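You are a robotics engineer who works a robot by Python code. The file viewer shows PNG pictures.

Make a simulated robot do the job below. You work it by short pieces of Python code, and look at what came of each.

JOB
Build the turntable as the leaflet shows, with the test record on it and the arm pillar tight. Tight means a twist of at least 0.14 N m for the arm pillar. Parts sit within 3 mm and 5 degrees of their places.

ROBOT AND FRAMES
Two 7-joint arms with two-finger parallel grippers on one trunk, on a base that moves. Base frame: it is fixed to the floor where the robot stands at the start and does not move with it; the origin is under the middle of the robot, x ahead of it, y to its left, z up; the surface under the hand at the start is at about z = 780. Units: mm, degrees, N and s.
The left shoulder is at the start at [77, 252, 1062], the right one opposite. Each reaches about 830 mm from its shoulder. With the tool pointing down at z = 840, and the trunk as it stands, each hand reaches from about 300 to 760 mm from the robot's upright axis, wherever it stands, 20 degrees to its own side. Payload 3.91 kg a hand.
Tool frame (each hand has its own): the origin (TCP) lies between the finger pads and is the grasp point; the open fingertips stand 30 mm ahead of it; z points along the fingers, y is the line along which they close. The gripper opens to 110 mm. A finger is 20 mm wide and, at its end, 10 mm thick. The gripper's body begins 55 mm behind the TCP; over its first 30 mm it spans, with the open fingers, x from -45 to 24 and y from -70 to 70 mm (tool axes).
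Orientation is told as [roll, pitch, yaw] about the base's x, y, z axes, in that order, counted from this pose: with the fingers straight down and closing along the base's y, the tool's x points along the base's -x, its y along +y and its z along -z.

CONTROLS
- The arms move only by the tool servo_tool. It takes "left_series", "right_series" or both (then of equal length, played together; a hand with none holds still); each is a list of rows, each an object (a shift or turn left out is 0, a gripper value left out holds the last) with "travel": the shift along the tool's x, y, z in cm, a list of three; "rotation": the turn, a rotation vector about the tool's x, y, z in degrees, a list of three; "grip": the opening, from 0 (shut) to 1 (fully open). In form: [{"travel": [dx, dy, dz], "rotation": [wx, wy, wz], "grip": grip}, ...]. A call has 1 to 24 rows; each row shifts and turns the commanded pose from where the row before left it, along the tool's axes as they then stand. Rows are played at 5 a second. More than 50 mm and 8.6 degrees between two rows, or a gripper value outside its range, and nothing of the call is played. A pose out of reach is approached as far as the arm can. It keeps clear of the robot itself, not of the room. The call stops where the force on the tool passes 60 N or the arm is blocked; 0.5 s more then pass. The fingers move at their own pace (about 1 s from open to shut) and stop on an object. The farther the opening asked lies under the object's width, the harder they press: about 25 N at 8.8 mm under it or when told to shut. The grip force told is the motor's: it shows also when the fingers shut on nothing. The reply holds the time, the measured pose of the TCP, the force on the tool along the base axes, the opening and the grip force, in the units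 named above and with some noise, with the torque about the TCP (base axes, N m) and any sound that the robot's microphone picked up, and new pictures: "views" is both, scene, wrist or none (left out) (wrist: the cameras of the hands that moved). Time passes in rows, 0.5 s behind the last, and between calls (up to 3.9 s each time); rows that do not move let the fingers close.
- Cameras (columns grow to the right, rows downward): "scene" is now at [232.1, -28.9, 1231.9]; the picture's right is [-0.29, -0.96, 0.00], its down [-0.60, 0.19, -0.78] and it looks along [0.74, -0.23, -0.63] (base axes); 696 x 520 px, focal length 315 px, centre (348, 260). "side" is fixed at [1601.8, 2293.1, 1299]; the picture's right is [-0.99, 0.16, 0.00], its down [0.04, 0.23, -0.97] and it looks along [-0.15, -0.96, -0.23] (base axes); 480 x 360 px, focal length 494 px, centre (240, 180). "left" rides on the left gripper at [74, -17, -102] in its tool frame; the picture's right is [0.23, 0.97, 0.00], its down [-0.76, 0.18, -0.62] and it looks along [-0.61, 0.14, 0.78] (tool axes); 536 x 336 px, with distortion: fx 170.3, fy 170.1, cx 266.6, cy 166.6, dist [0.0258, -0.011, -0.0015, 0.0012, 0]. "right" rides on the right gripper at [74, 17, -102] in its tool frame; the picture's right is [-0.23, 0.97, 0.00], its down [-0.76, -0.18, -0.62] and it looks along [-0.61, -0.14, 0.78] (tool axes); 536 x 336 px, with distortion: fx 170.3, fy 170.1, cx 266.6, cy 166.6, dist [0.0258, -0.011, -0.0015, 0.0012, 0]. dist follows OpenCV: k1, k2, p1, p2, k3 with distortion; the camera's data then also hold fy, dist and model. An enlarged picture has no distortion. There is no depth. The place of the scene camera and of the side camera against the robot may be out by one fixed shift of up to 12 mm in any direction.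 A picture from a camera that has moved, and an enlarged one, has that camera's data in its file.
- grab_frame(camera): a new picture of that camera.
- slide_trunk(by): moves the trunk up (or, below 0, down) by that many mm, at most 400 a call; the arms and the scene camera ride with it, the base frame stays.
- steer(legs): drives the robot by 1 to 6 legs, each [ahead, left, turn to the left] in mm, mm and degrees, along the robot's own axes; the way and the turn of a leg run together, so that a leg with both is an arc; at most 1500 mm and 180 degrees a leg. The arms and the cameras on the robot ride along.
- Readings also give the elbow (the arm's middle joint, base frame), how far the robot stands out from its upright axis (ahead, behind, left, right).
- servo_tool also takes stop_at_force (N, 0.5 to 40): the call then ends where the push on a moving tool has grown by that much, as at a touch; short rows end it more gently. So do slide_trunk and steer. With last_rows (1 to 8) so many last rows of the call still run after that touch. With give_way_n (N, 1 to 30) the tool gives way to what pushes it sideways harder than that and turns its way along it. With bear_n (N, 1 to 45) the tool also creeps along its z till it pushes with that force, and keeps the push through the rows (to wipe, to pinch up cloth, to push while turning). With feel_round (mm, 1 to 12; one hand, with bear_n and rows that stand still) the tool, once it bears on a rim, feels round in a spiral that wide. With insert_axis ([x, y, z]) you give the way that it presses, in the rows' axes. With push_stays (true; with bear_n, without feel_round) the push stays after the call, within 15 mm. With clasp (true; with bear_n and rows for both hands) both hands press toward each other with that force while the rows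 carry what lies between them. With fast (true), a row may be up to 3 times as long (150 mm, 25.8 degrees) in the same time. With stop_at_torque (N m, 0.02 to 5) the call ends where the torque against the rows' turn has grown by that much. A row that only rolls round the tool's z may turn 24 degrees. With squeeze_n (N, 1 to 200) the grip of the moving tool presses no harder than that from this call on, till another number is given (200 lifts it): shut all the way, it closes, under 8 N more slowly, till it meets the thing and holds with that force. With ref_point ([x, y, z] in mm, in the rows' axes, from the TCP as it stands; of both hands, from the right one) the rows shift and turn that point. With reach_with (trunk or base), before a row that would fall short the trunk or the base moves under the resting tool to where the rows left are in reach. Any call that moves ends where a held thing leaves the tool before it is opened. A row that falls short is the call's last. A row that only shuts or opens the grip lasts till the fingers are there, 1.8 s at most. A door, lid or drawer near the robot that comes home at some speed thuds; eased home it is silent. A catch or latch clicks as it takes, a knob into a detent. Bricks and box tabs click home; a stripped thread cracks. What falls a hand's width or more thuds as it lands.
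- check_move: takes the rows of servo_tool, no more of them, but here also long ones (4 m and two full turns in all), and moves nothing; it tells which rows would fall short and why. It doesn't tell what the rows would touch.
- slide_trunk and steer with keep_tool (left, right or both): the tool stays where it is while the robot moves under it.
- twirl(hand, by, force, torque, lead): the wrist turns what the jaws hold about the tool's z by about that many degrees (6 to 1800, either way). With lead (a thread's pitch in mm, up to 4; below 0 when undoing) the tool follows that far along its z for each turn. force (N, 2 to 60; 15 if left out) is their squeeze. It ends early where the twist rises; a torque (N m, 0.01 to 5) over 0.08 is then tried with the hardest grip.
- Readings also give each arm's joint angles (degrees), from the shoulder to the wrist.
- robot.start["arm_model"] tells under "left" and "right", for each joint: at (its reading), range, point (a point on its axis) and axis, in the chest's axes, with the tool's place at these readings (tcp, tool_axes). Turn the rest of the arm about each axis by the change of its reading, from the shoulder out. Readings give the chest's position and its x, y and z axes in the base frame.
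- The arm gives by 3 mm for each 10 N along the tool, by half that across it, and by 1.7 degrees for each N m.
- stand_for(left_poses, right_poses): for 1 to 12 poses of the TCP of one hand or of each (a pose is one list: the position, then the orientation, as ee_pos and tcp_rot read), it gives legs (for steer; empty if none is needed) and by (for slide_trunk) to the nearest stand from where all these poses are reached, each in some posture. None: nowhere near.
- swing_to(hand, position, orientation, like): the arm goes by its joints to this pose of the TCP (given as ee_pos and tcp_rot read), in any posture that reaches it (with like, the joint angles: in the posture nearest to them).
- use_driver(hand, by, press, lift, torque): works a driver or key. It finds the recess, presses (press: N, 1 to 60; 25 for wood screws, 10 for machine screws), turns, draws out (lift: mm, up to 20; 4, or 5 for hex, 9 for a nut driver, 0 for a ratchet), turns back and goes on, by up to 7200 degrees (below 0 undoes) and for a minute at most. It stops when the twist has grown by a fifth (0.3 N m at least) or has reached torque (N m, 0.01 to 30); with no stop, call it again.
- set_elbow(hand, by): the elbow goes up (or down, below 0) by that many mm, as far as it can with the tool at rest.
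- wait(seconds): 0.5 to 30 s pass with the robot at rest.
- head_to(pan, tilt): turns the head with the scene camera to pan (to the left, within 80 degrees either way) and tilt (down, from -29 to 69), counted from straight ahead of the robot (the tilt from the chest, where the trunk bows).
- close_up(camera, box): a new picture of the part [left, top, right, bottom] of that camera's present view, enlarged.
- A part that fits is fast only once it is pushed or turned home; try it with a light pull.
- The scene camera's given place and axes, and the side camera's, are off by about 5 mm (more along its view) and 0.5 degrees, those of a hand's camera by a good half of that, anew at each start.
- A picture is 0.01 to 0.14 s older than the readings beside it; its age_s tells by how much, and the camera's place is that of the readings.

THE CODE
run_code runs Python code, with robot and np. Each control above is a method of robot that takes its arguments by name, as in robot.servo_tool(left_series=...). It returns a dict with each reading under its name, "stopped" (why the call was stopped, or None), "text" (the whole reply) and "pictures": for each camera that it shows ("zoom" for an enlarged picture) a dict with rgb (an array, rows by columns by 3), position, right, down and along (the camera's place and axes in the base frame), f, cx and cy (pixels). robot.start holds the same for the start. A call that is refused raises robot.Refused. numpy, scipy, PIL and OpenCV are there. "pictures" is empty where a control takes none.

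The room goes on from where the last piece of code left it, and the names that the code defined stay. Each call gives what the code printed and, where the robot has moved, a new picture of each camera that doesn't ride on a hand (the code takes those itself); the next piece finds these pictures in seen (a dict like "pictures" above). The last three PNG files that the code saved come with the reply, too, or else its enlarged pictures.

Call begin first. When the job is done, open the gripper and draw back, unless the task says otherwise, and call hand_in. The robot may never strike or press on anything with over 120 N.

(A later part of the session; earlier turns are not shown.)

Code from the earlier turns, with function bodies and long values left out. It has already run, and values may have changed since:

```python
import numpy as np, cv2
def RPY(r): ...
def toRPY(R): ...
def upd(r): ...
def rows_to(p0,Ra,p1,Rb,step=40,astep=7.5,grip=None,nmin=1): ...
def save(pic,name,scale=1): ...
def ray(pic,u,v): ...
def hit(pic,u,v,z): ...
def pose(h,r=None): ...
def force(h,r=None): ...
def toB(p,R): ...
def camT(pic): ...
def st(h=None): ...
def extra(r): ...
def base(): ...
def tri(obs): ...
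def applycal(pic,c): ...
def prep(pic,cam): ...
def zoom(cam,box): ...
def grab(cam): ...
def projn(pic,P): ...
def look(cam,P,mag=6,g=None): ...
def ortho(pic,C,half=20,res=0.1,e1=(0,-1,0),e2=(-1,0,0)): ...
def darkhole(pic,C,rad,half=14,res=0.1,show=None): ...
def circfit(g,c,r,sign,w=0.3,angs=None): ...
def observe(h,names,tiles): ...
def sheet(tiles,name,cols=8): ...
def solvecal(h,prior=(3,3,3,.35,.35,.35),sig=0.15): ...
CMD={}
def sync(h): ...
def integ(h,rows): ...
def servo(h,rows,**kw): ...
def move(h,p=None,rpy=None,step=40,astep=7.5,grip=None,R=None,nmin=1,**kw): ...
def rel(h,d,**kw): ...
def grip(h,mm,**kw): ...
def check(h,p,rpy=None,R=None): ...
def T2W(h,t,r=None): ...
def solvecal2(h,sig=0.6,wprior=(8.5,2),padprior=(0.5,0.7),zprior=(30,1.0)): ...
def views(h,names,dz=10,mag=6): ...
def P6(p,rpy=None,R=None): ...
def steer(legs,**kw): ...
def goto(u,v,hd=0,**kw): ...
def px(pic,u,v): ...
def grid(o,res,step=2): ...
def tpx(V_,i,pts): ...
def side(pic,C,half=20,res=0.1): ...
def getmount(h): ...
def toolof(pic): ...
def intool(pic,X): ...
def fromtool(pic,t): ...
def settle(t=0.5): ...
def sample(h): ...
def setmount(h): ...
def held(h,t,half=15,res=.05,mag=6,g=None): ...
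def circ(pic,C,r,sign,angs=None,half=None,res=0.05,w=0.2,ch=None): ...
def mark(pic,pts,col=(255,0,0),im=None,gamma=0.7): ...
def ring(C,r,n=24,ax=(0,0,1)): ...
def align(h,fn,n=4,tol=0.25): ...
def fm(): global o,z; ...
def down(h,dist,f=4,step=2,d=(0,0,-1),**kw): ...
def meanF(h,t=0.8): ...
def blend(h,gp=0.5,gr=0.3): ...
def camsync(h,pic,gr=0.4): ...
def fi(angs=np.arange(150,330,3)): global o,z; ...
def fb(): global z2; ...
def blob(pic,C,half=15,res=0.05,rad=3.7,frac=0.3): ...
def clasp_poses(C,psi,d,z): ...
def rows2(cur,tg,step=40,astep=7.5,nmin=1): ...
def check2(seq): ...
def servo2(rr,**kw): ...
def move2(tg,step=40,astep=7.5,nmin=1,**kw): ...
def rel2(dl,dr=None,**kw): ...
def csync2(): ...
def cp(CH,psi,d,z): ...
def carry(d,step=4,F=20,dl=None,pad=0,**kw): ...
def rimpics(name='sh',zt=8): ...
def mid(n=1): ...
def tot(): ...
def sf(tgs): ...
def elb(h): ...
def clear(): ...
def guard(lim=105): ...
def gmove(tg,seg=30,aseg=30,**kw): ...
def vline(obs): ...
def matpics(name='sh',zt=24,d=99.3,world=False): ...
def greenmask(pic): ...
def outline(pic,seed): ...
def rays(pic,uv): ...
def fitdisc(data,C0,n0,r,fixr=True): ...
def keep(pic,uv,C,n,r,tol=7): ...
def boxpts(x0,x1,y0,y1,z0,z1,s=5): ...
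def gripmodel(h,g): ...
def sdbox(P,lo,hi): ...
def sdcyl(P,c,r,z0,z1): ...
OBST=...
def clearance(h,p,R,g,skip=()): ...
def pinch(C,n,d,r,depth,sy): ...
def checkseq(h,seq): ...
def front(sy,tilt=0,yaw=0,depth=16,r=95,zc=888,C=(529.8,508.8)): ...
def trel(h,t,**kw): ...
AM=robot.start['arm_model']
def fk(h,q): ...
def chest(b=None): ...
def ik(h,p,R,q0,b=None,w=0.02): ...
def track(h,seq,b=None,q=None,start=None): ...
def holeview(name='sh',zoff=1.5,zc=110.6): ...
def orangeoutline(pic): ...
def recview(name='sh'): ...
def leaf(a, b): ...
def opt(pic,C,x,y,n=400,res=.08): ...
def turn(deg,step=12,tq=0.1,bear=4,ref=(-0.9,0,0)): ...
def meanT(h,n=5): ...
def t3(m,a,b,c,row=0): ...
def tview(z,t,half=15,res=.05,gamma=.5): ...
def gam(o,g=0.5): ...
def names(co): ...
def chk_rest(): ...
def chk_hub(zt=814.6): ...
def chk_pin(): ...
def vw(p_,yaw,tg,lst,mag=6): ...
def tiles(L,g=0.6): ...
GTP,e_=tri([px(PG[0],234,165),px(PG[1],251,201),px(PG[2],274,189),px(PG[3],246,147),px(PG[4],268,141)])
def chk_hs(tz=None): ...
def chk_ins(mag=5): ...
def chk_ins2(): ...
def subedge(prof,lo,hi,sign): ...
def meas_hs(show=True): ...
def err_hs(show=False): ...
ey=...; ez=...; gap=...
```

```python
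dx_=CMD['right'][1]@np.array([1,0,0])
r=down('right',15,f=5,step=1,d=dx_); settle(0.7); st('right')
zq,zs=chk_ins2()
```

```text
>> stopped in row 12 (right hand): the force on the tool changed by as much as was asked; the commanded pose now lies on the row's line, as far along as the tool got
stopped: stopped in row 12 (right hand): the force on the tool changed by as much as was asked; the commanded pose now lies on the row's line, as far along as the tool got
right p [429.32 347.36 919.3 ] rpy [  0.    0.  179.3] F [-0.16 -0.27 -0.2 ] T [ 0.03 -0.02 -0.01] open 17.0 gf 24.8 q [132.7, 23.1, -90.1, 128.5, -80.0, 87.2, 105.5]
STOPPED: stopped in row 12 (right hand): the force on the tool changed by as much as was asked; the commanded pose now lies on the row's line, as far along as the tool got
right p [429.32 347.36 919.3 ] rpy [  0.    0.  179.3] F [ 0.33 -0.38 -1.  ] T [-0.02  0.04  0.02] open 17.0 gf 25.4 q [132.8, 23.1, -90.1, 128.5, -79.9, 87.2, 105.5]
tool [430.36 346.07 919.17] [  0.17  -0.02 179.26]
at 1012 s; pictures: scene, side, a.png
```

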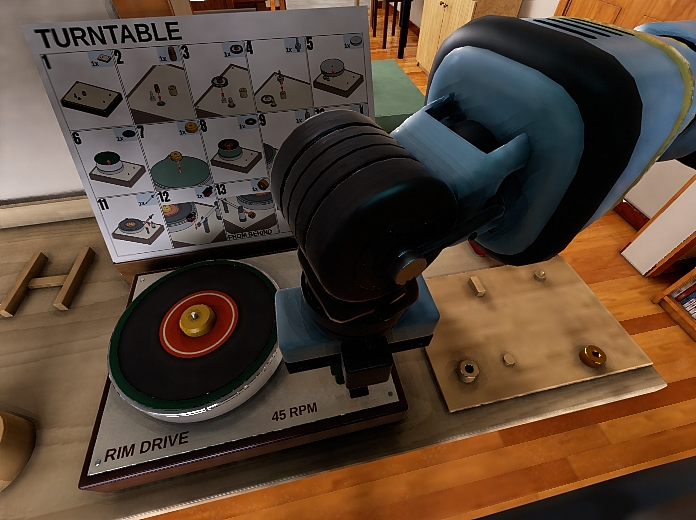

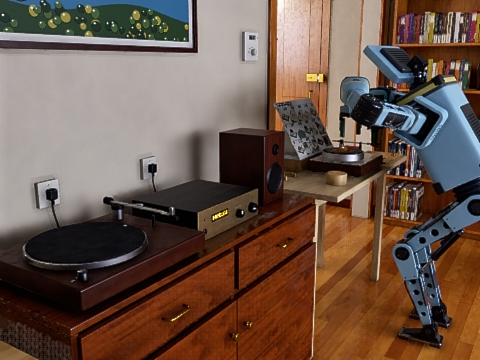

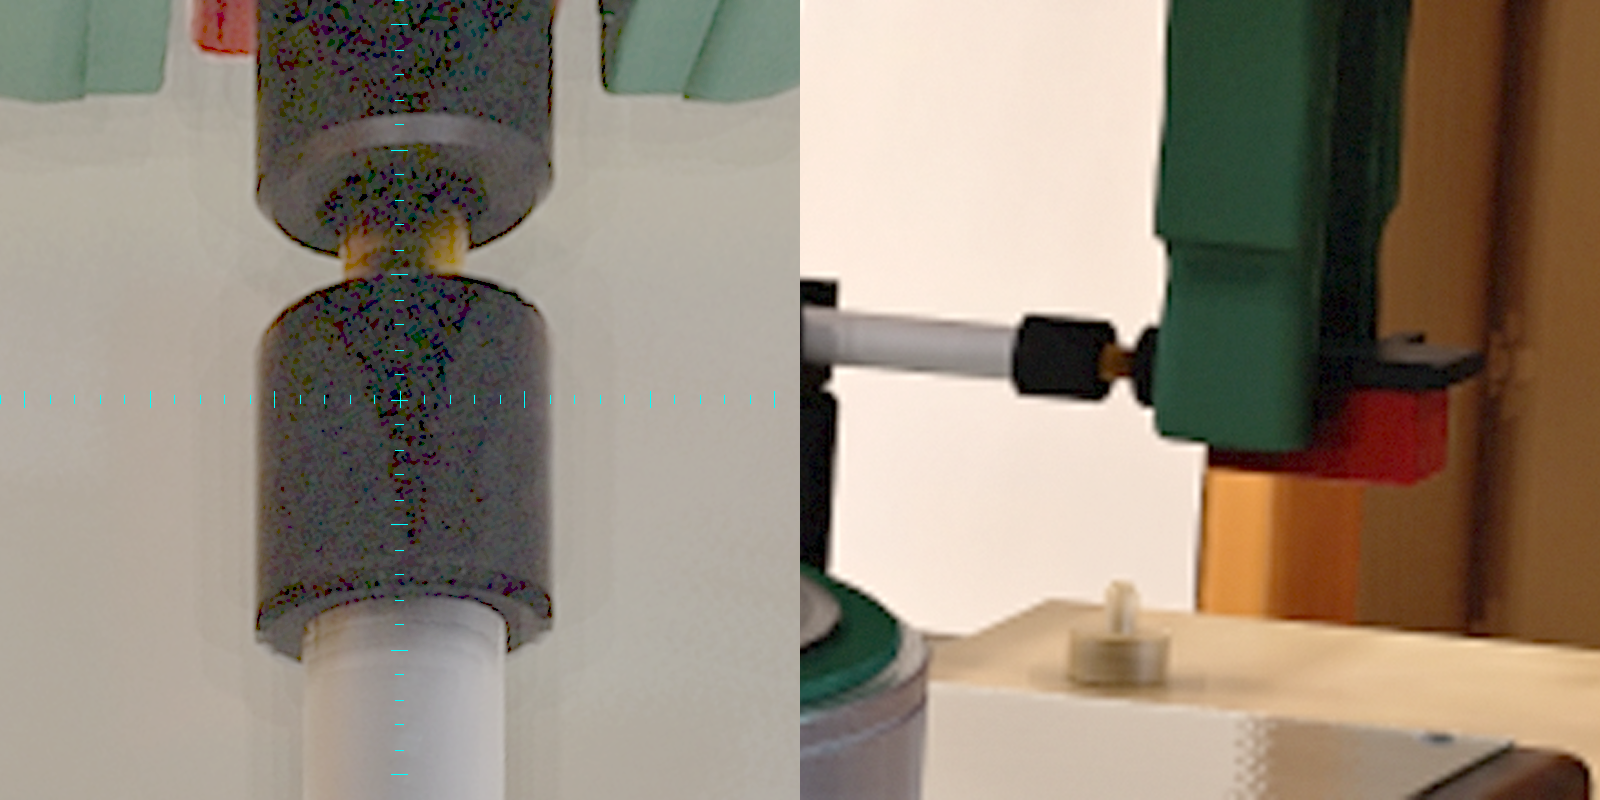

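```python
r=down('right',9,f=12,step=1,d=dx_); settle(0.7); st('right')
zq,zs=chk_ins2()
```

```text
>> heard: snap
  !! cmd-meas [3.8  1.66 0.78] 0.45840965642960635
stopped: None
right p [434.51 345.65 918.5 ] rpy [  0.2  -0.4 179.4] F [-7.7 -0.6  0.1] T [-0.04  0.17 -0.02] open 17.0 gf 25.1 q [132.4, 23.3, -90.2, 127.2, -79.8, 87.4, 104.0]
right p [434.58 345.58 918.5 ] rpy [  0.2  -0.5 179.4] F [-8.27 -0.7   0.4 ] T [0.   0.11 0.01] open 17.0 gf 25.2 q [132.4, 23.3, -90.2, 127.2, -79.8, 87.4, 103.9]
tool [435.54 345.54 918.27] [  0.05  -0.53 179.35]
at 1015 s; pictures: scene, side, a.png
```

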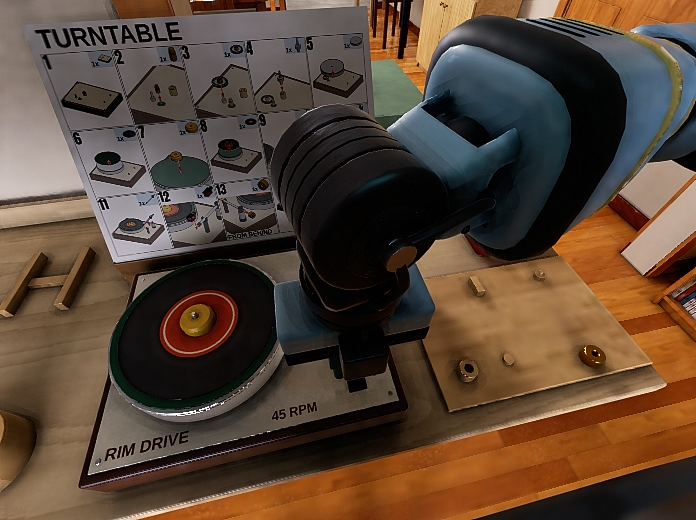

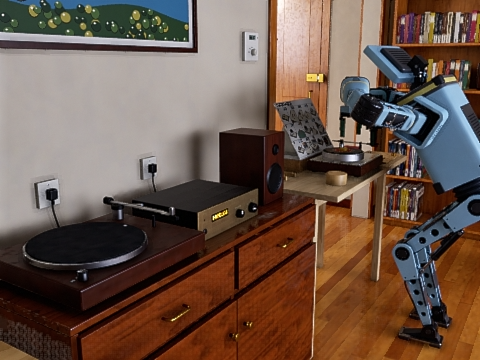

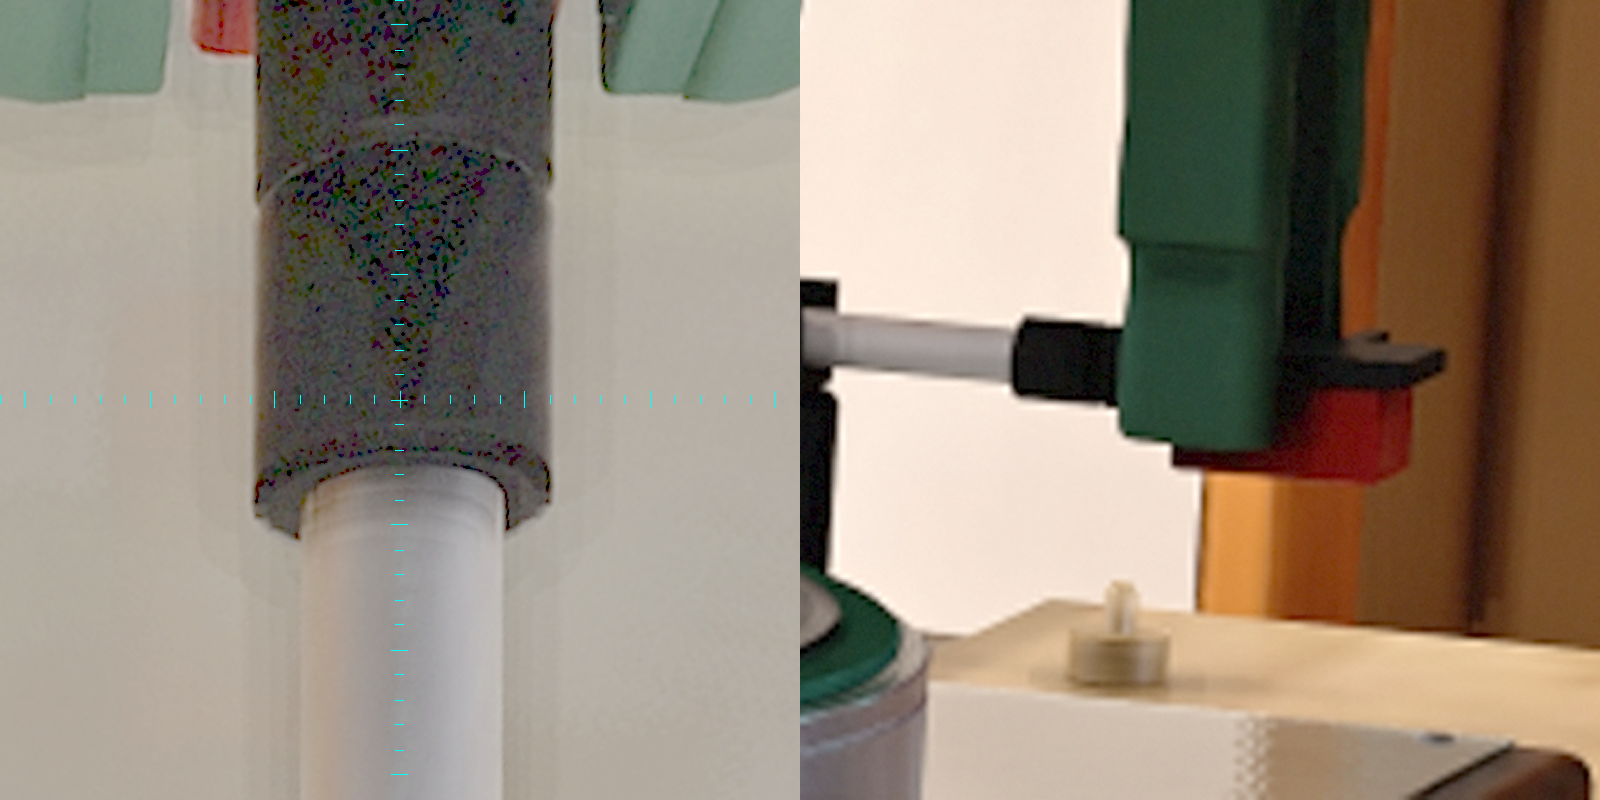

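```python
trel('right',(-3,0,0),step=1); settle(0.6); print(meanF('right') if False else force('right'))
r=down('right',4,f=3,step=0.8,d=-dx_); settle(0.6); st('right')
zq,zs=chk_ins2()
```

```text
(array([-2.5 , -0.32, -0.8 ]), array([-0.04,  0.06,  0.  ]))
  >> stopped in row 6 (right hand): the force on the tool changed by as much as was asked; the commanded pose now lies on the row's line, as far along as the tool got
stopped: stopped in row 6 (right hand): the force on the tool changed by as much as was asked; the commanded pose now lies on the row's line, as far along as the tool got
right p [432.99 346.18 919.3 ] rpy [  0.1   0.  179.4] F [ 0.71 -0.05 -1.3 ] T [ 0.01 -0.   -0.04] open 17.0 gf 24.8 q [132.6, 23.2, -90.1, 127.7, -80.1, 87.5, 104.7]
STOPPED: stopped in row 6 (right hand): the force on the tool changed by as much as was asked; the commanded pose now lies on the row's line, as far along as the tool got
right p [432.99 346.18 919.2 ] rpy [  0.1   0.  179.4] F [-0.11  0.43 -0.3 ] T [-0.02 -0.02  0.03] open 17.0 gf 24.9 q [132.6, 23.2, -90.1, 127.7, -80.1, 87.5, 104.7]
tool [434.82 345.71 918.06] [  0.14  -0.   179.29]
at 1019 s; pictures: scene, side, a.png
```

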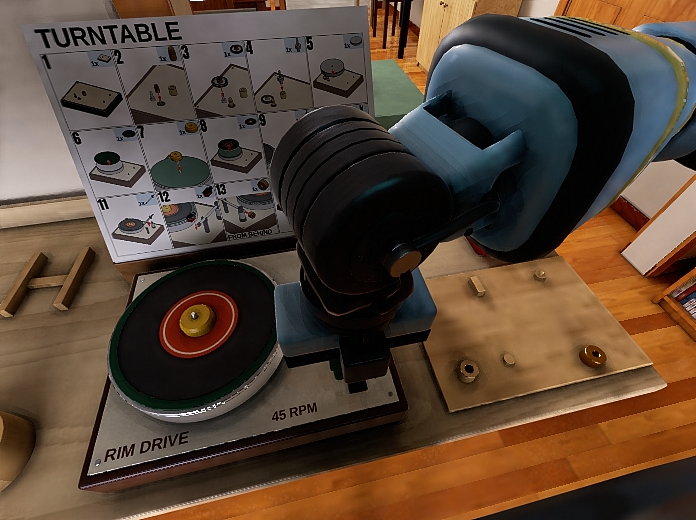

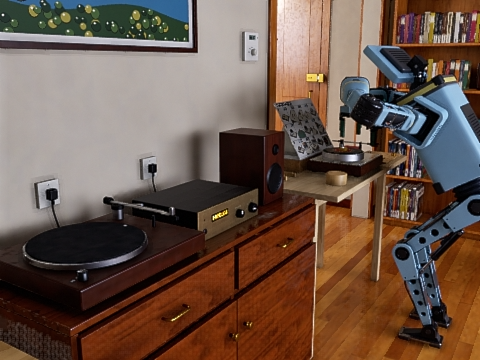

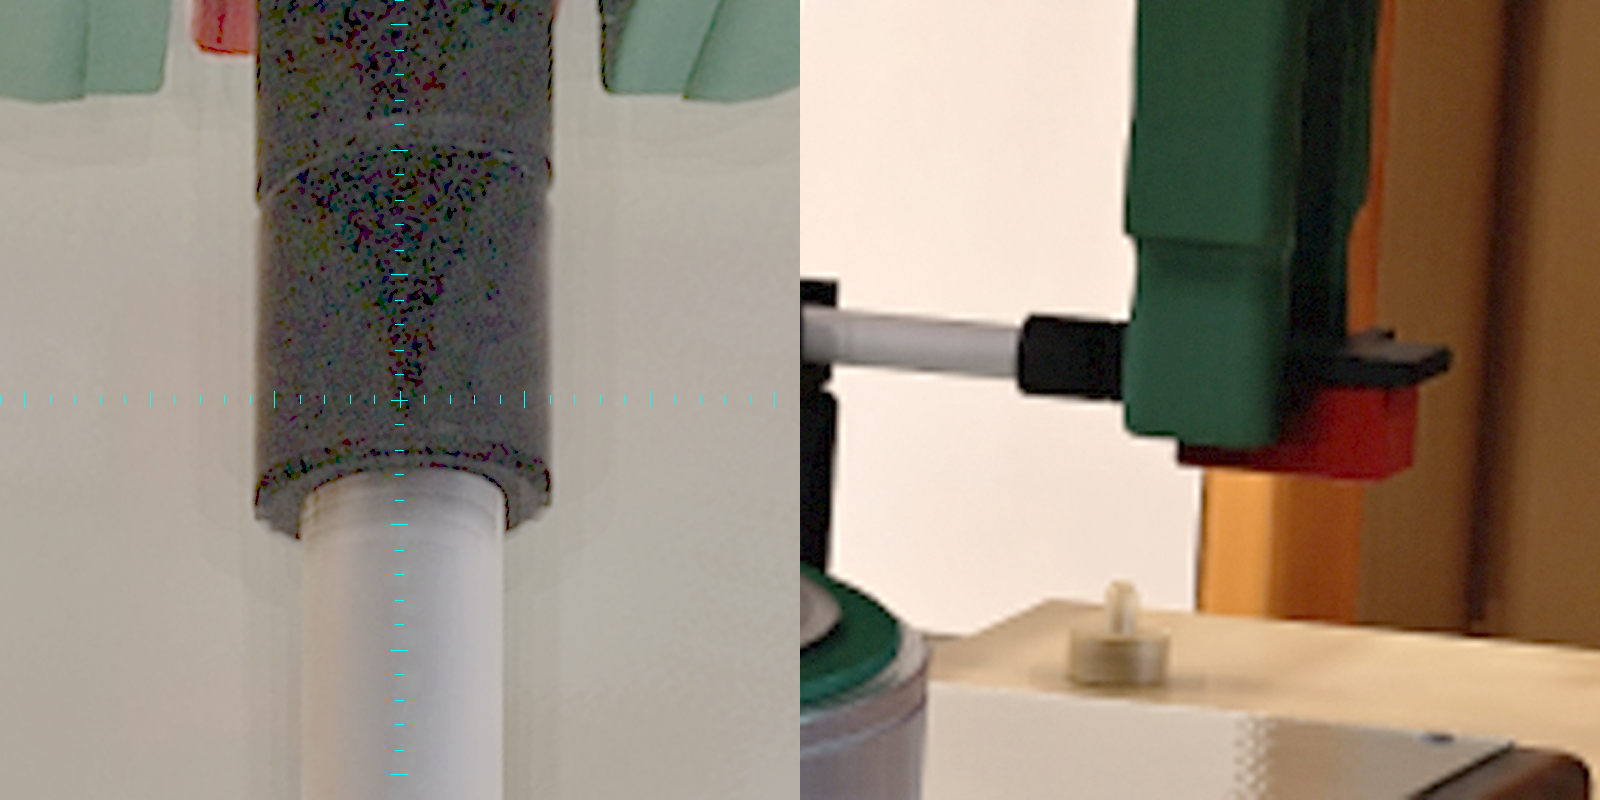

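```python
grip('right',24); grip('right',50); settle(0.5); st('right')
r=down('right',45,f=3,step=3,d=(0,0,1)); settle(0.7)
g_=grab('right'); camsync('right',g_)
zq=look('right',[440,345,898],mag=4,g=g_); save(gam(zq['rgb'],0.6),'a',2)
zs=look('side',[520,344,890],mag=8); save(gam(zs['rgb'],0.7),'b',2.5)
```

```text
right p [432.93 346.26 919.2 ] rpy [  0.1   0.  179.4] F [-0.31  0.66 -0.7 ] T [-0.   -0.01 -0.02] open 50.0 gf 0.0 q [132.6, 23.2, -90.1, 127.7, -80.1, 87.5, 104.7]
stopped: None
right p [432.96 344.7  964.  ] rpy [  0.1   0.  179.4] F [ 0.21 -0.09 -0.1 ] T [-0.01  0.01 -0.01] open 50.0 gf 0.0 q [136.4, 23.5, -85.1, 126.1, -73.4, 90.8, 103.7]
at 1025 s; pictures: scene, side, a.png, b.png
```

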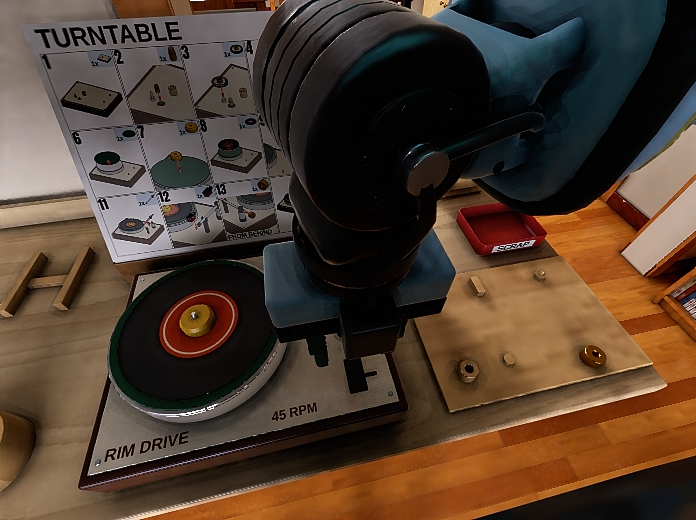

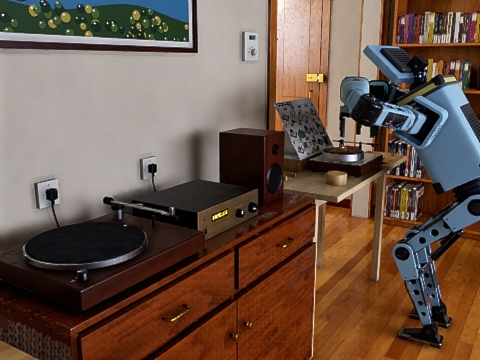

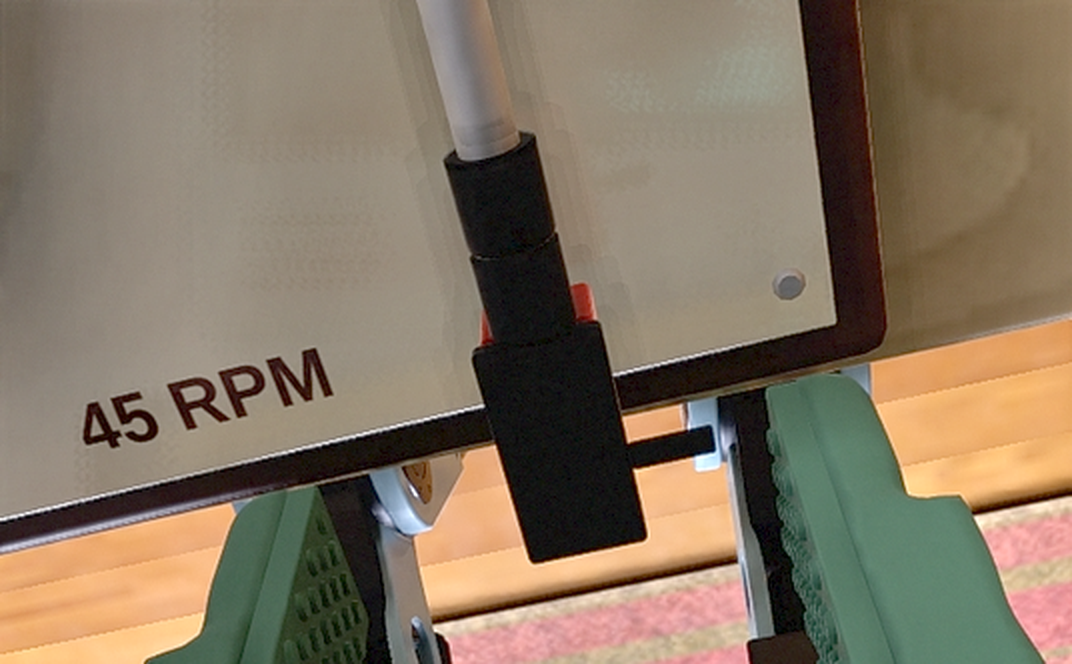

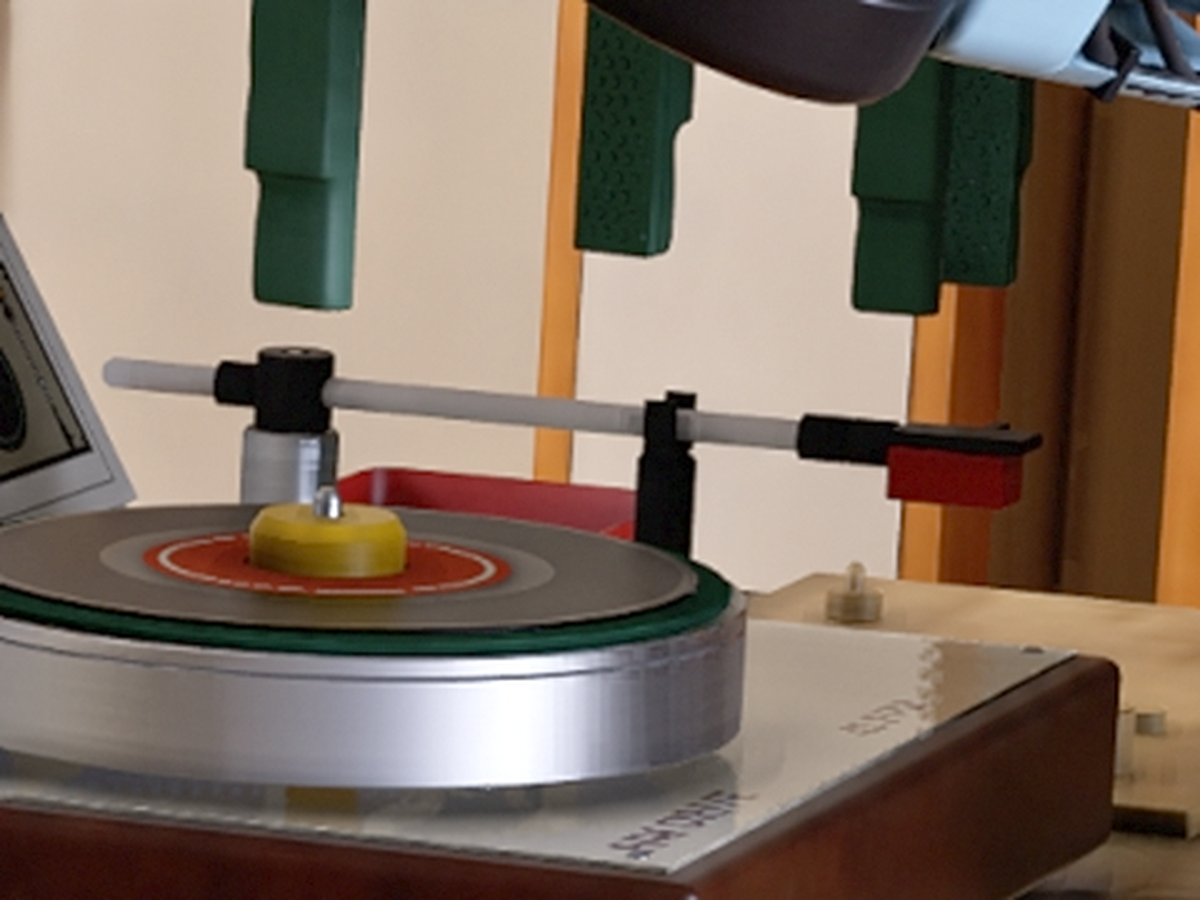

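```python
move('right',(440,200,960),rpy=[0,0,-170],step=30)
PC=[]; CW0=np.array([417,18,800.])
move('right',(425,60,900),rpy=[0,0,-170],step=30,grip=70/110)
vw((420,18,870),-180,CW0,PC,5)
vw((417,18,865),-120,CW0,PC,5)
vw((417,18,865),-60,CW0,PC,5)
vw((417,18,865),0,CW0,PC,5)
vw((417,120,850),0,CW0,PC,5)
vw((440,-80,850),-20,CW0,PC,5)
st('right')
sheet(tiles(PC),'a',3)
```

```text
>> right hand out of reach, approached as far as the arm can: row 3 (row 3: joint 4 at its end (1 is at the shoulder); short by 10.0 mm and 0.0 degrees)
right p [442.49 -79.5  849.3 ] rpy [ -0.2  -0.2 -20.1] F [ 0.25  0.48 -0.4 ] T [ 0.04  0.01 -0.01] open 70.0 gf 0.1 q [100.2, 97.6, -73.2, 123.5, -90.9, 83.9, -133.7]
at 1042 s; pictures: scene, side, a.png
```

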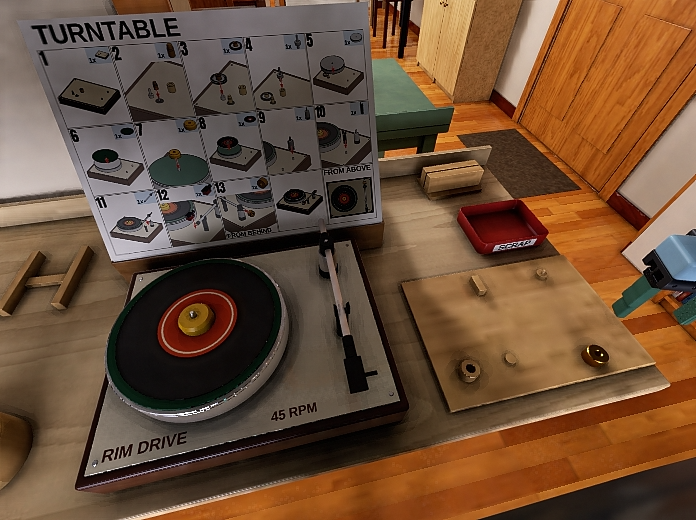

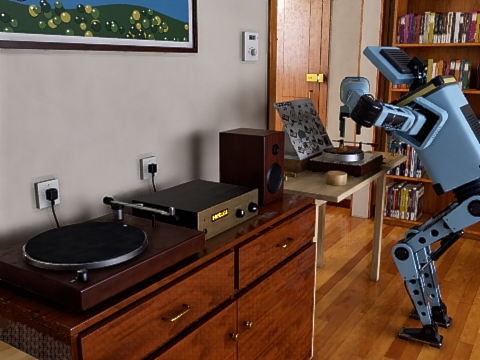

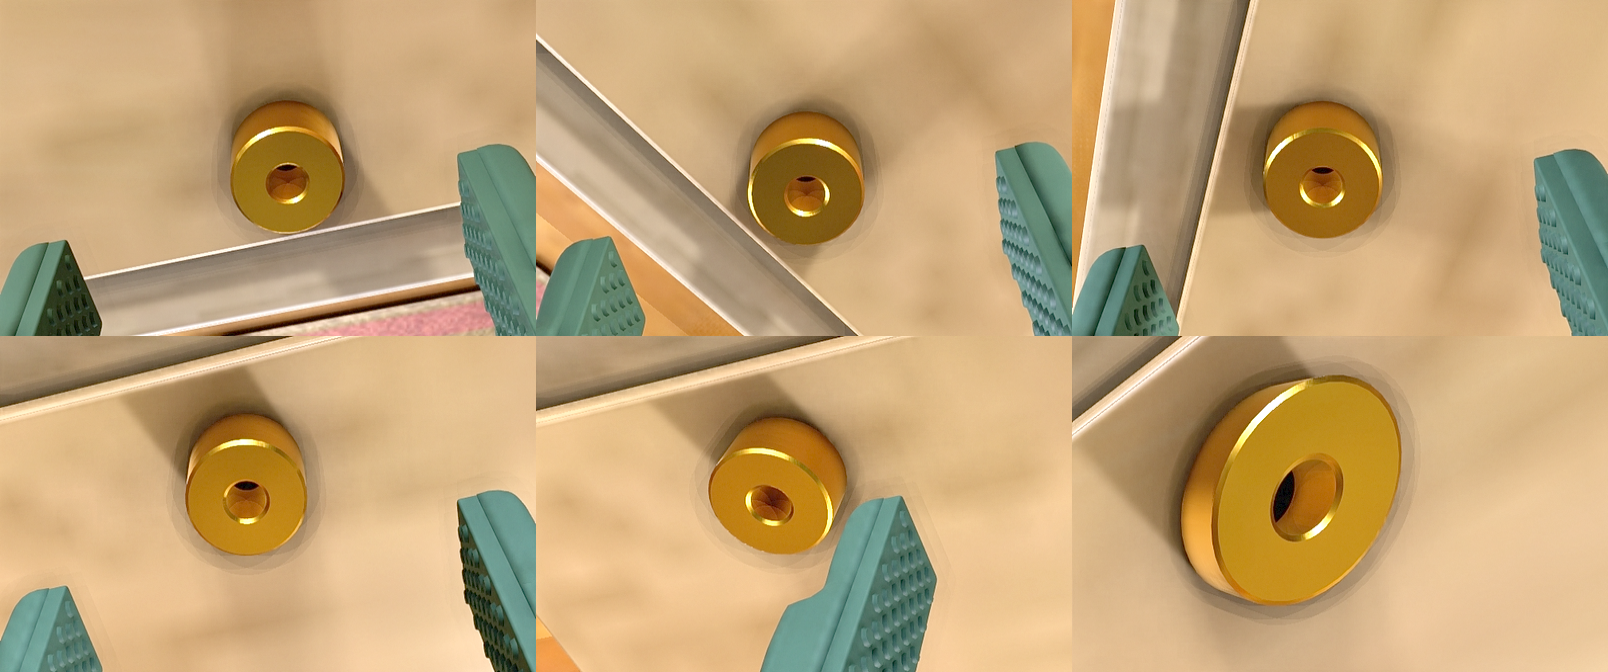

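```python
CWT,e_=tri([px(PC[0],287.5,183),px(PC[1],270,194),px(PC[2],251,187),px(PC[3],247,165),px(PC[4],234,167),px(PC[5],236,161)]); print(CWT,e_)
TT=[grid(gam(ortho(PC[i],CWT,22,0.085)),0.085,2) for i in (0,3,4)]
TT+=[grid(gam(ortho(PC[i],[CWT[0],CWT[1],786],22,0.085)),0.085,2) for i in (0,3,4)]
sheet(TT,'a',3)
zs=look('side',CWT,mag=20); save(gam(zs['rgb'],0.7),'b',2)
zl=zoom('scene',[210,170,380,245]); save(gam(zl['rgb'],0.8),'c',2.2)
```

```text
[413.67  13.97 803.33] [0.56, 0.45, 0.7, 0.6, 0.94, 0.89]
at 1042 s; pictures: a.png, b.png, c.png
```

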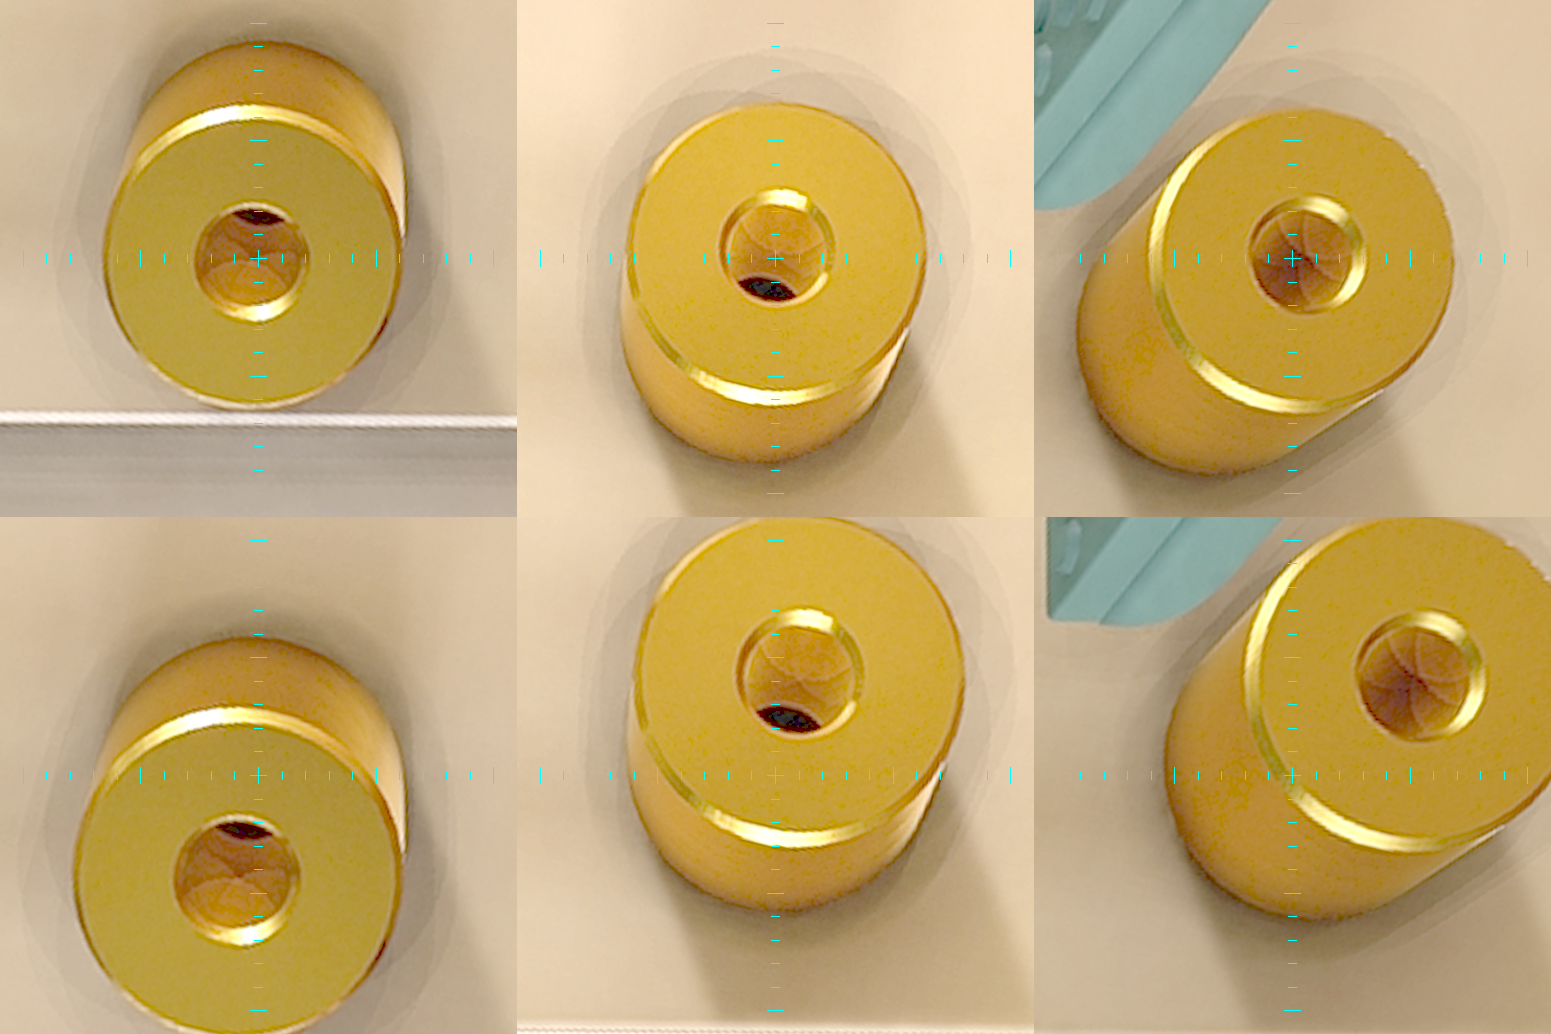

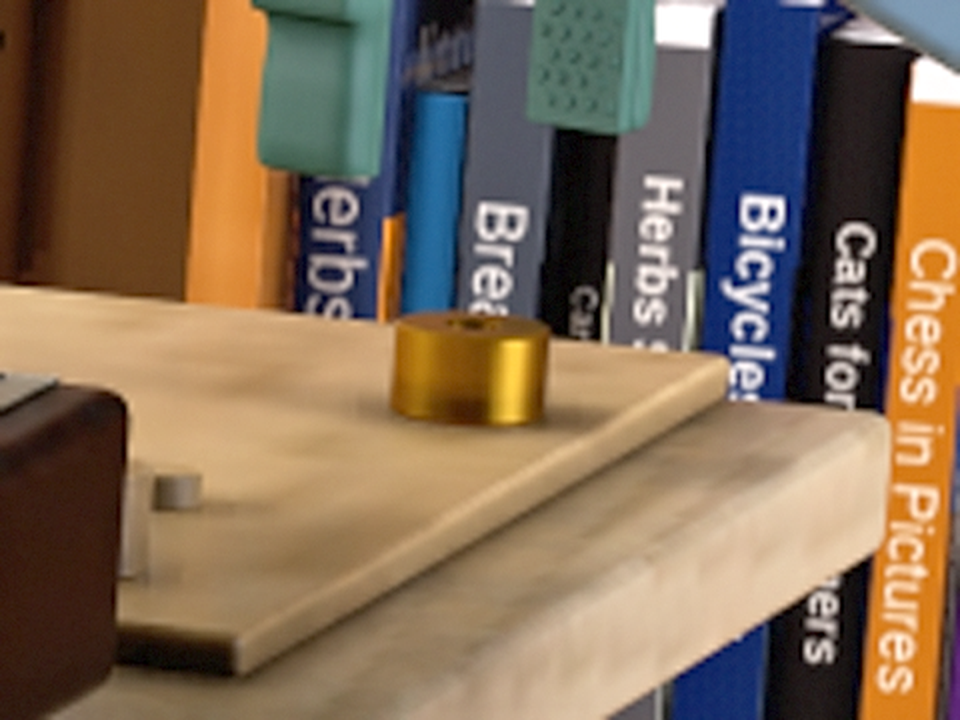

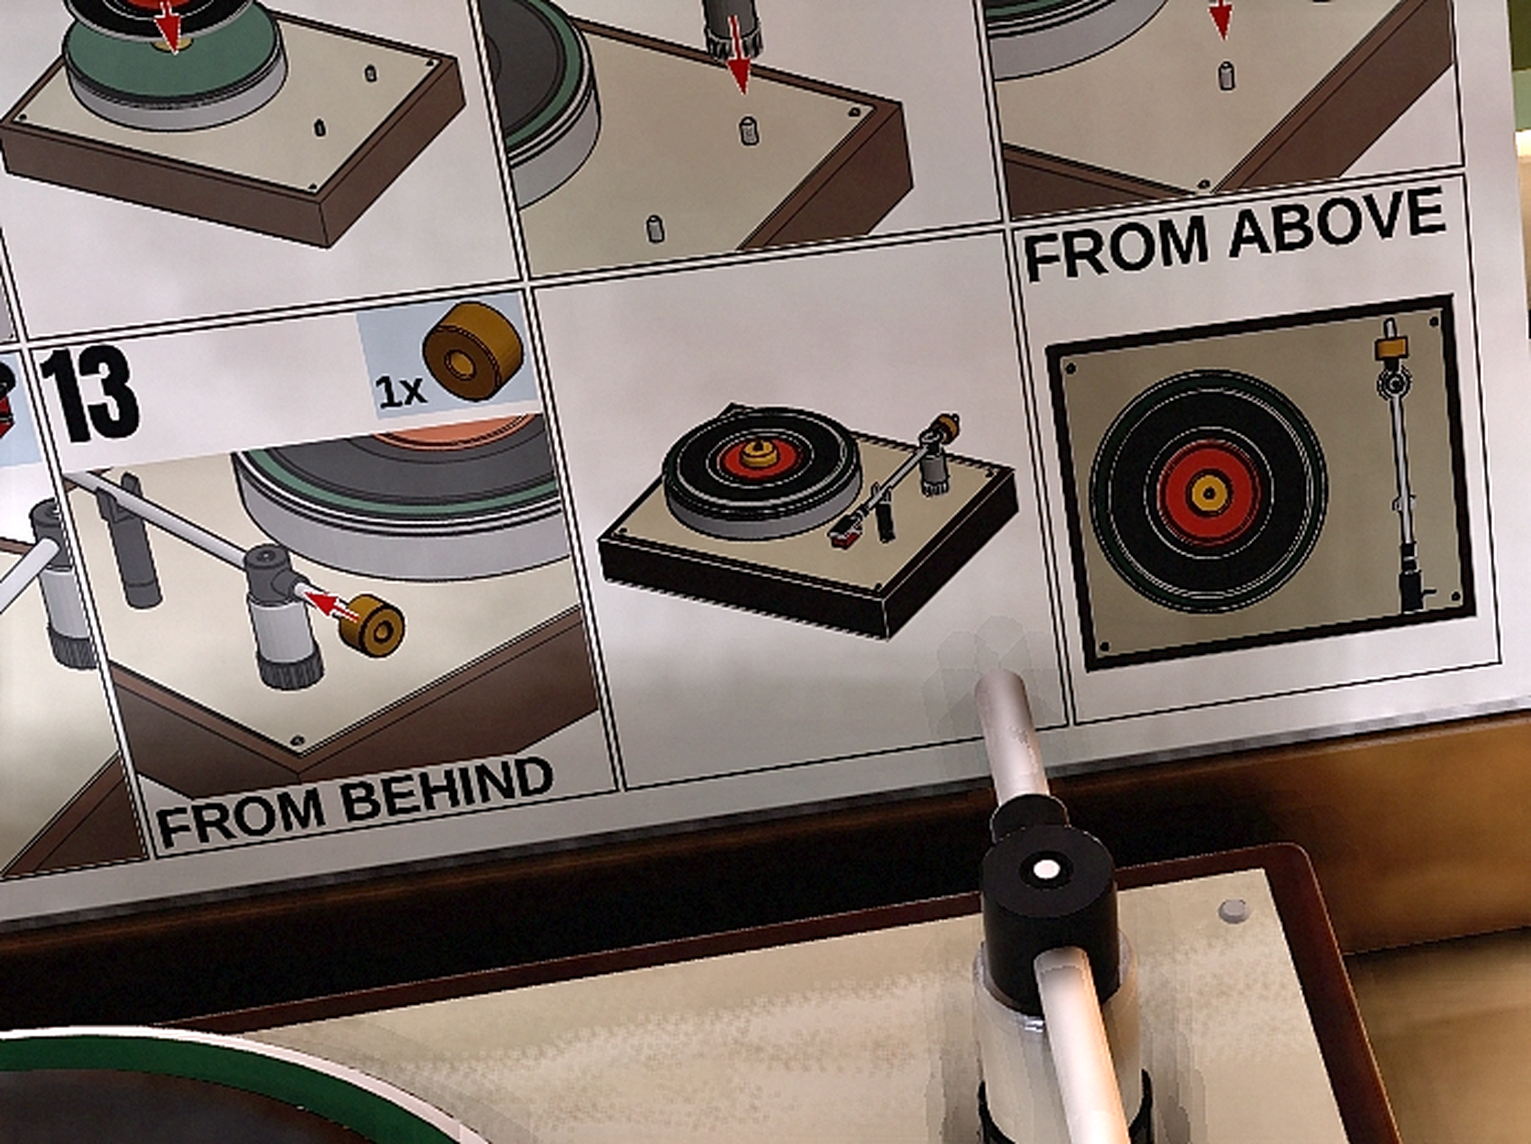

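```python
print(OBST.keys()); print(chest() if True else '')
print(robot.start['arm_model']['right'])
```

```text
dict_keys(['platter', 'spindle', 'plinth', 'table', 'riser', 'stand', 'leaflet', 'hrack'])
(array([ 150.25,  399.06, 1067.8 ]), array([[ 0.84,  0.01,  0.54],
       [-0.  ,  1.  , -0.  ],
       [-0.54,  0.  ,  0.84]]))
{'at': [142.45, 39.78, -67.53, 111.64, -59.88, 115.16, -98.06], 'range': [[-66.0, 170.0], [-23.0, 147.0], [-147.0, 147.0], [2.0, 144.0], [-164.0, 164.0], [-115.0, 115.0], [-172.0, 172.0]], 'point': [[20.0, -182.0, 0.0], [20.0, -252.0, 0.0], [66.8, -315.9, 60.8], [177.6, -443.6, 223.8], [179.6, -365.5, 290.6], [154.7, -178.4, 379.9], [184.0, -178.3, 333.4]], 'axis': [[0.0, -1.0, 0.0], [0.7928, 0.0, -0.6095], [0.4684, -0.6398, 0.6093], [-0.8816, -0.2937, 0.3694], [-0.1193, 0.8961, 0.4276], [-0.8374, 0.1406, -0.5283], [0.5336, 0.0001, -0.8458]], 'slides': [False, False, False, False, False, False, False], 'tcp': [256.0, -178.3, 219.2], 'tool_axes': [[-0.8458, 0.0003, -0.5336], [0.0002, 1.0, 0.0003], [0.5336, 0.0001, -0.8458]]}
at 1042 s; pictures: none, as the robot has not moved
```

```python
def RT_(az,al):
    az,al=np.radians(az),np.radians(al)
    z_=np.array([np.sin(al)*np.cos(az),np.sin(al)*np.sin(az),-np.cos(al)]); x_=np.array([np.cos(al)*np.cos(az),np.cos(al)*np.sin(az),np.sin(al)])
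    return np.c_[x_,np.cross(z_,x_),z_]
CWC=np.array([CWT[0],CWT[1],794.3]); W0=np.array([-6,0,24.])
rg=np.array(AM['right']['range'])
def best_ik(p,R,b=None):
    out=[]
    for q0 in ([110,70,-78,115,-90,95,-100],[110,70,-78,115,-90,95,100],[110,70,-78,115,-90,40,0],[60,70,-60,120,0,60,0],[90,60,-60,120,-150,60,100],[90,60,-60,120,100,60,-50]):
        q,e,el=ik('right',p,R,np.array(q0,float),b)
        out.append((e>1,-np.min(np.minimum(q-rg[:,0],rg[:,1]-q)),e,q,el))
    out.sort(key=lambda t:t[:2]); return out[0]
for b_ in (None,(-60,399,0),(-100,300,0)):
  print('base',b_)
  for al in (60,):
    for az in (-60,-30,0,30,60,90):
        R_=RT_(az,al); p_=CWC-R_@W0; o_=best_ik(p_,R_,b_)
        print(al,az,'err',round(o_[2],1),'margin',round(-o_[1]),o_[3].round(),'elbow',o_[4].round())
    R_=RT_(180,al-90); p_=np.array([665,343,895.4])-R_@W0; o_=best_ik(p_,R_,b_)
    print(' place','err',round(o_[2],1),'margin',round(-o_[1]),o_[3].round(),'elbow',o_[4].round())
```

```text
base None
60 -60 err 28.9 margin 0 [ -46.  147.   29.  144.   51. -115.    3.] elbow [ 451.  -24. 1087.]
60 -30 err 82.5 margin 0 [ 124.   49. -147.  144. -164.  115.  147.] elbow [ 394.  -96. 1039.]
60 0 err 35.1 margin 0 [  70.  108. -104.  144.  -61.  -45.  -48.] elbow [ 113. -178. 1112.]
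60 30 err 0.0 margin 6 [ 101.  120. -114.  138. -155.   -7.   34.] elbow [  27. -154. 1099.]
60 60 err 0.0 margin 22 [  64.  111.  -79.  122.    4.   37. -131.] elbow [ 121. -174. 1138.]
60 90 err 0.0 margin 37 [  70.   98.  -72.  107.  -24.   66. -116.] elbow [ 159. -186. 1079.]
 place err 0.0 margin 31 [ 139.   21. -106.  106. -108.   74.  -91.] elbow [ 474.   52. 1142.]
base (-60, 399, 0)
60 -60 err 0.0 margin 18 [ 37.  -2.  -4. 126. 127.  91.  42.] elbow [ 71. 162. 728.]
60 -30 err 0.1 margin 6 [ 69.  71. -66. 138.  -1. -91. -82.] elbow [ 103. -159.  954.]
60 0 err 0.0 margin 8 [ 59.  90. -61. 136.  -6. -46. -86.] elbow [  38. -186. 1039.]
60 30 err 0.1 margin 22 [ 101.   96. -100.  122. -106.    3.    0.] elbow [   8. -187. 1053.]
60 60 err 0.0 margin 42 [ 62.  88. -54. 102. -26.  41. -93.] elbow [  45. -185. 1035.]
60 90 err 0.0 margin 39 [  98.   74.  -84.   79.  -31.   76. -104.] elbow [ 123. -166. 1009.]
 place err 0.0 margin 34 [ 123.   11.  -88.   64. -115.   75. -124.] elbow [ 346.  114. 1064.]
base (-100, 300, 0)
60 -60 err 0.0 margin 15 [ 45.  -5. -19. 114. 119. 100.  52.] elbow [ 75.  88. 741.]
60 -30 err 0.0 margin 14 [ 34.   0. -12. 130. 145.  82.  31.] elbow [ 12.  52. 725.]
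60 0 err 17.4 margin 0 [  29.    7.    8.  135. -164.   71.   -3.] elbow [-20.   4. 726.]
60 30 err 0.0 margin 18 [  28.   56.   -7.  126. -129.   41.    5.] elbow [ -12. -225.  864.]
60 60 err 0.0 margin 36 [ 67.  75. -52. 108. -55.  33. -63.] elbow [  49. -268.  978.]
60 90 err 0.0 margin 52 [107.  65. -95.  85. -30.  63. -98.] elbow [ 133. -243. 1010.]
 place err 5.8 margin 1 [ 125.  -22.  -95.   11. -102.   65. -144.] elbow [ 272.  198. 1067.]
at 1042 s; pictures: none, as the robot has not moved
```

```python
RP=RT_(90,60); PP=CWC-RP@W0; RL=RT_(180,-30)
print('pick',PP,toRPY(RP))
seq=[(np.array([413,-40,900.]),RPY([0,0,-55])),(np.array([413,-30,900.]),RT_(90,0)),(np.array([413,-20,890.]),RT_(90,30)),(PP+[0,-10,60],RP),(PP,RP),(PP+[0,0,120],RP),
     (np.array([450,30,960.]),RT_(90,30)),(np.array([500,100,970.]),RT_(90,0)),(np.array([560,180,970.]),RT_(135,0)),(np.array([620,230,970.]),RT_(180,0)),(np.array([640,300,970.]),RL),(np.array([668,343,895.4])-RL@W0,RL),(np.array([627,343,895.4])-RL@W0,RL)]
track('right',seq)
print(clearance('right',PP,RP,42))
for k,pts in gripmodel('right',42).items():
    W=PP+pts@RP.T; W2=seq[-1][0]+pts@RL.T; print(k,W.min(0),W.max(0),'| place',W2.min(0),W2.max(0))
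print(clearance('right',seq[-2][0],RL,42))
r=robot.head_to(pan=-60,tilt=35); upd(r); ps=grab('scene'); save(ps,'a',1.6)
```

```text
pick [413.67  -3.81 811.5 ] [  0.  60. -90.]
  q [104. 100. -67. 133. -84.  92. -91.] err 0.0 elbow [ 141. -186. 1077.]
  q [104.  98. -66. 134. -84.  92. -54.] err 0.0 elbow [ 147. -186. 1075.]
  q [106. 105. -77. 123. -59.  77. -77.] err 0.0 elbow [ 113. -182. 1080.]
  q [ 105.  103.  -92.  109.  -30.   75. -104.] err 0.0 elbow [ 123. -184. 1069.]
  q [ 101.   98.  -99.  107.  -29.   68. -112.] err 0.0 elbow [ 146. -187. 1059.]
  q [108. 105. -84. 113. -29.  78. -94.] err 0.0 elbow [ 109. -182. 1075.]
  q [114.  94. -69. 123. -57.  85. -59.] err 0.0 elbow [ 172. -187. 1067.]
  q [125.  65. -73. 124. -78. 105. -29.] err 0.0 elbow [ 331. -143. 1073.]
  q [124.  47. -74. 112. -82. 106. -69.] err 0.0 elbow [ 413.  -77. 1073.]
  q [ 124.   34.  -75.   96.  -87.  106. -118.] err 0.0 elbow [ 456.  -17. 1075.]
  q [ 125.   29.  -79.  110. -114.   95. -103.] err 0.0 elbow [ 469.    7. 1074.]
  q [ 120.   23.  -83.  105. -121.   91. -100.] err 0.0 elbow [ 484.   45. 1046.]
  q [ 120.   24.  -83.  114. -120.   95.  -94.] err 0.0 elbow [ 481.   38. 1045.]
{'fing': (7.5, 'table'), 'body': (20.0, 'table'), 'wrist': (84.3, 'table'), 'cam': (119.0, 'table')}
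fing [373.67 -56.94 787.54] [453.67  27.69 848.52] | place [572.78 303.   881.68] [633.76 383.   966.32]
body [ 347.67 -138.89  800.03] [479.67 -39.44 904.21] | place [517.09 277.   948.82] [ 621.27  409.   1048.27]
wrist [ 355.81 -249.05  826.73] [471.54 -87.39 986.73] | place [434.57 285.14 996.77] [ 594.57  400.86 1158.42]
cam [402.67 -94.72 899.03] [458.67 -26.42 967.33] | place [453.97 332.   935.8 ] [ 522.27  388.   1004.1 ]
{'fing': (32.2, 'leaflet'), 'body': (76.2, 'platter'), 'wrist': (129.6, 'platter'), 'cam': (62.8, 'platter')}
at 1044 s; pictures: scene, side, a.png
```

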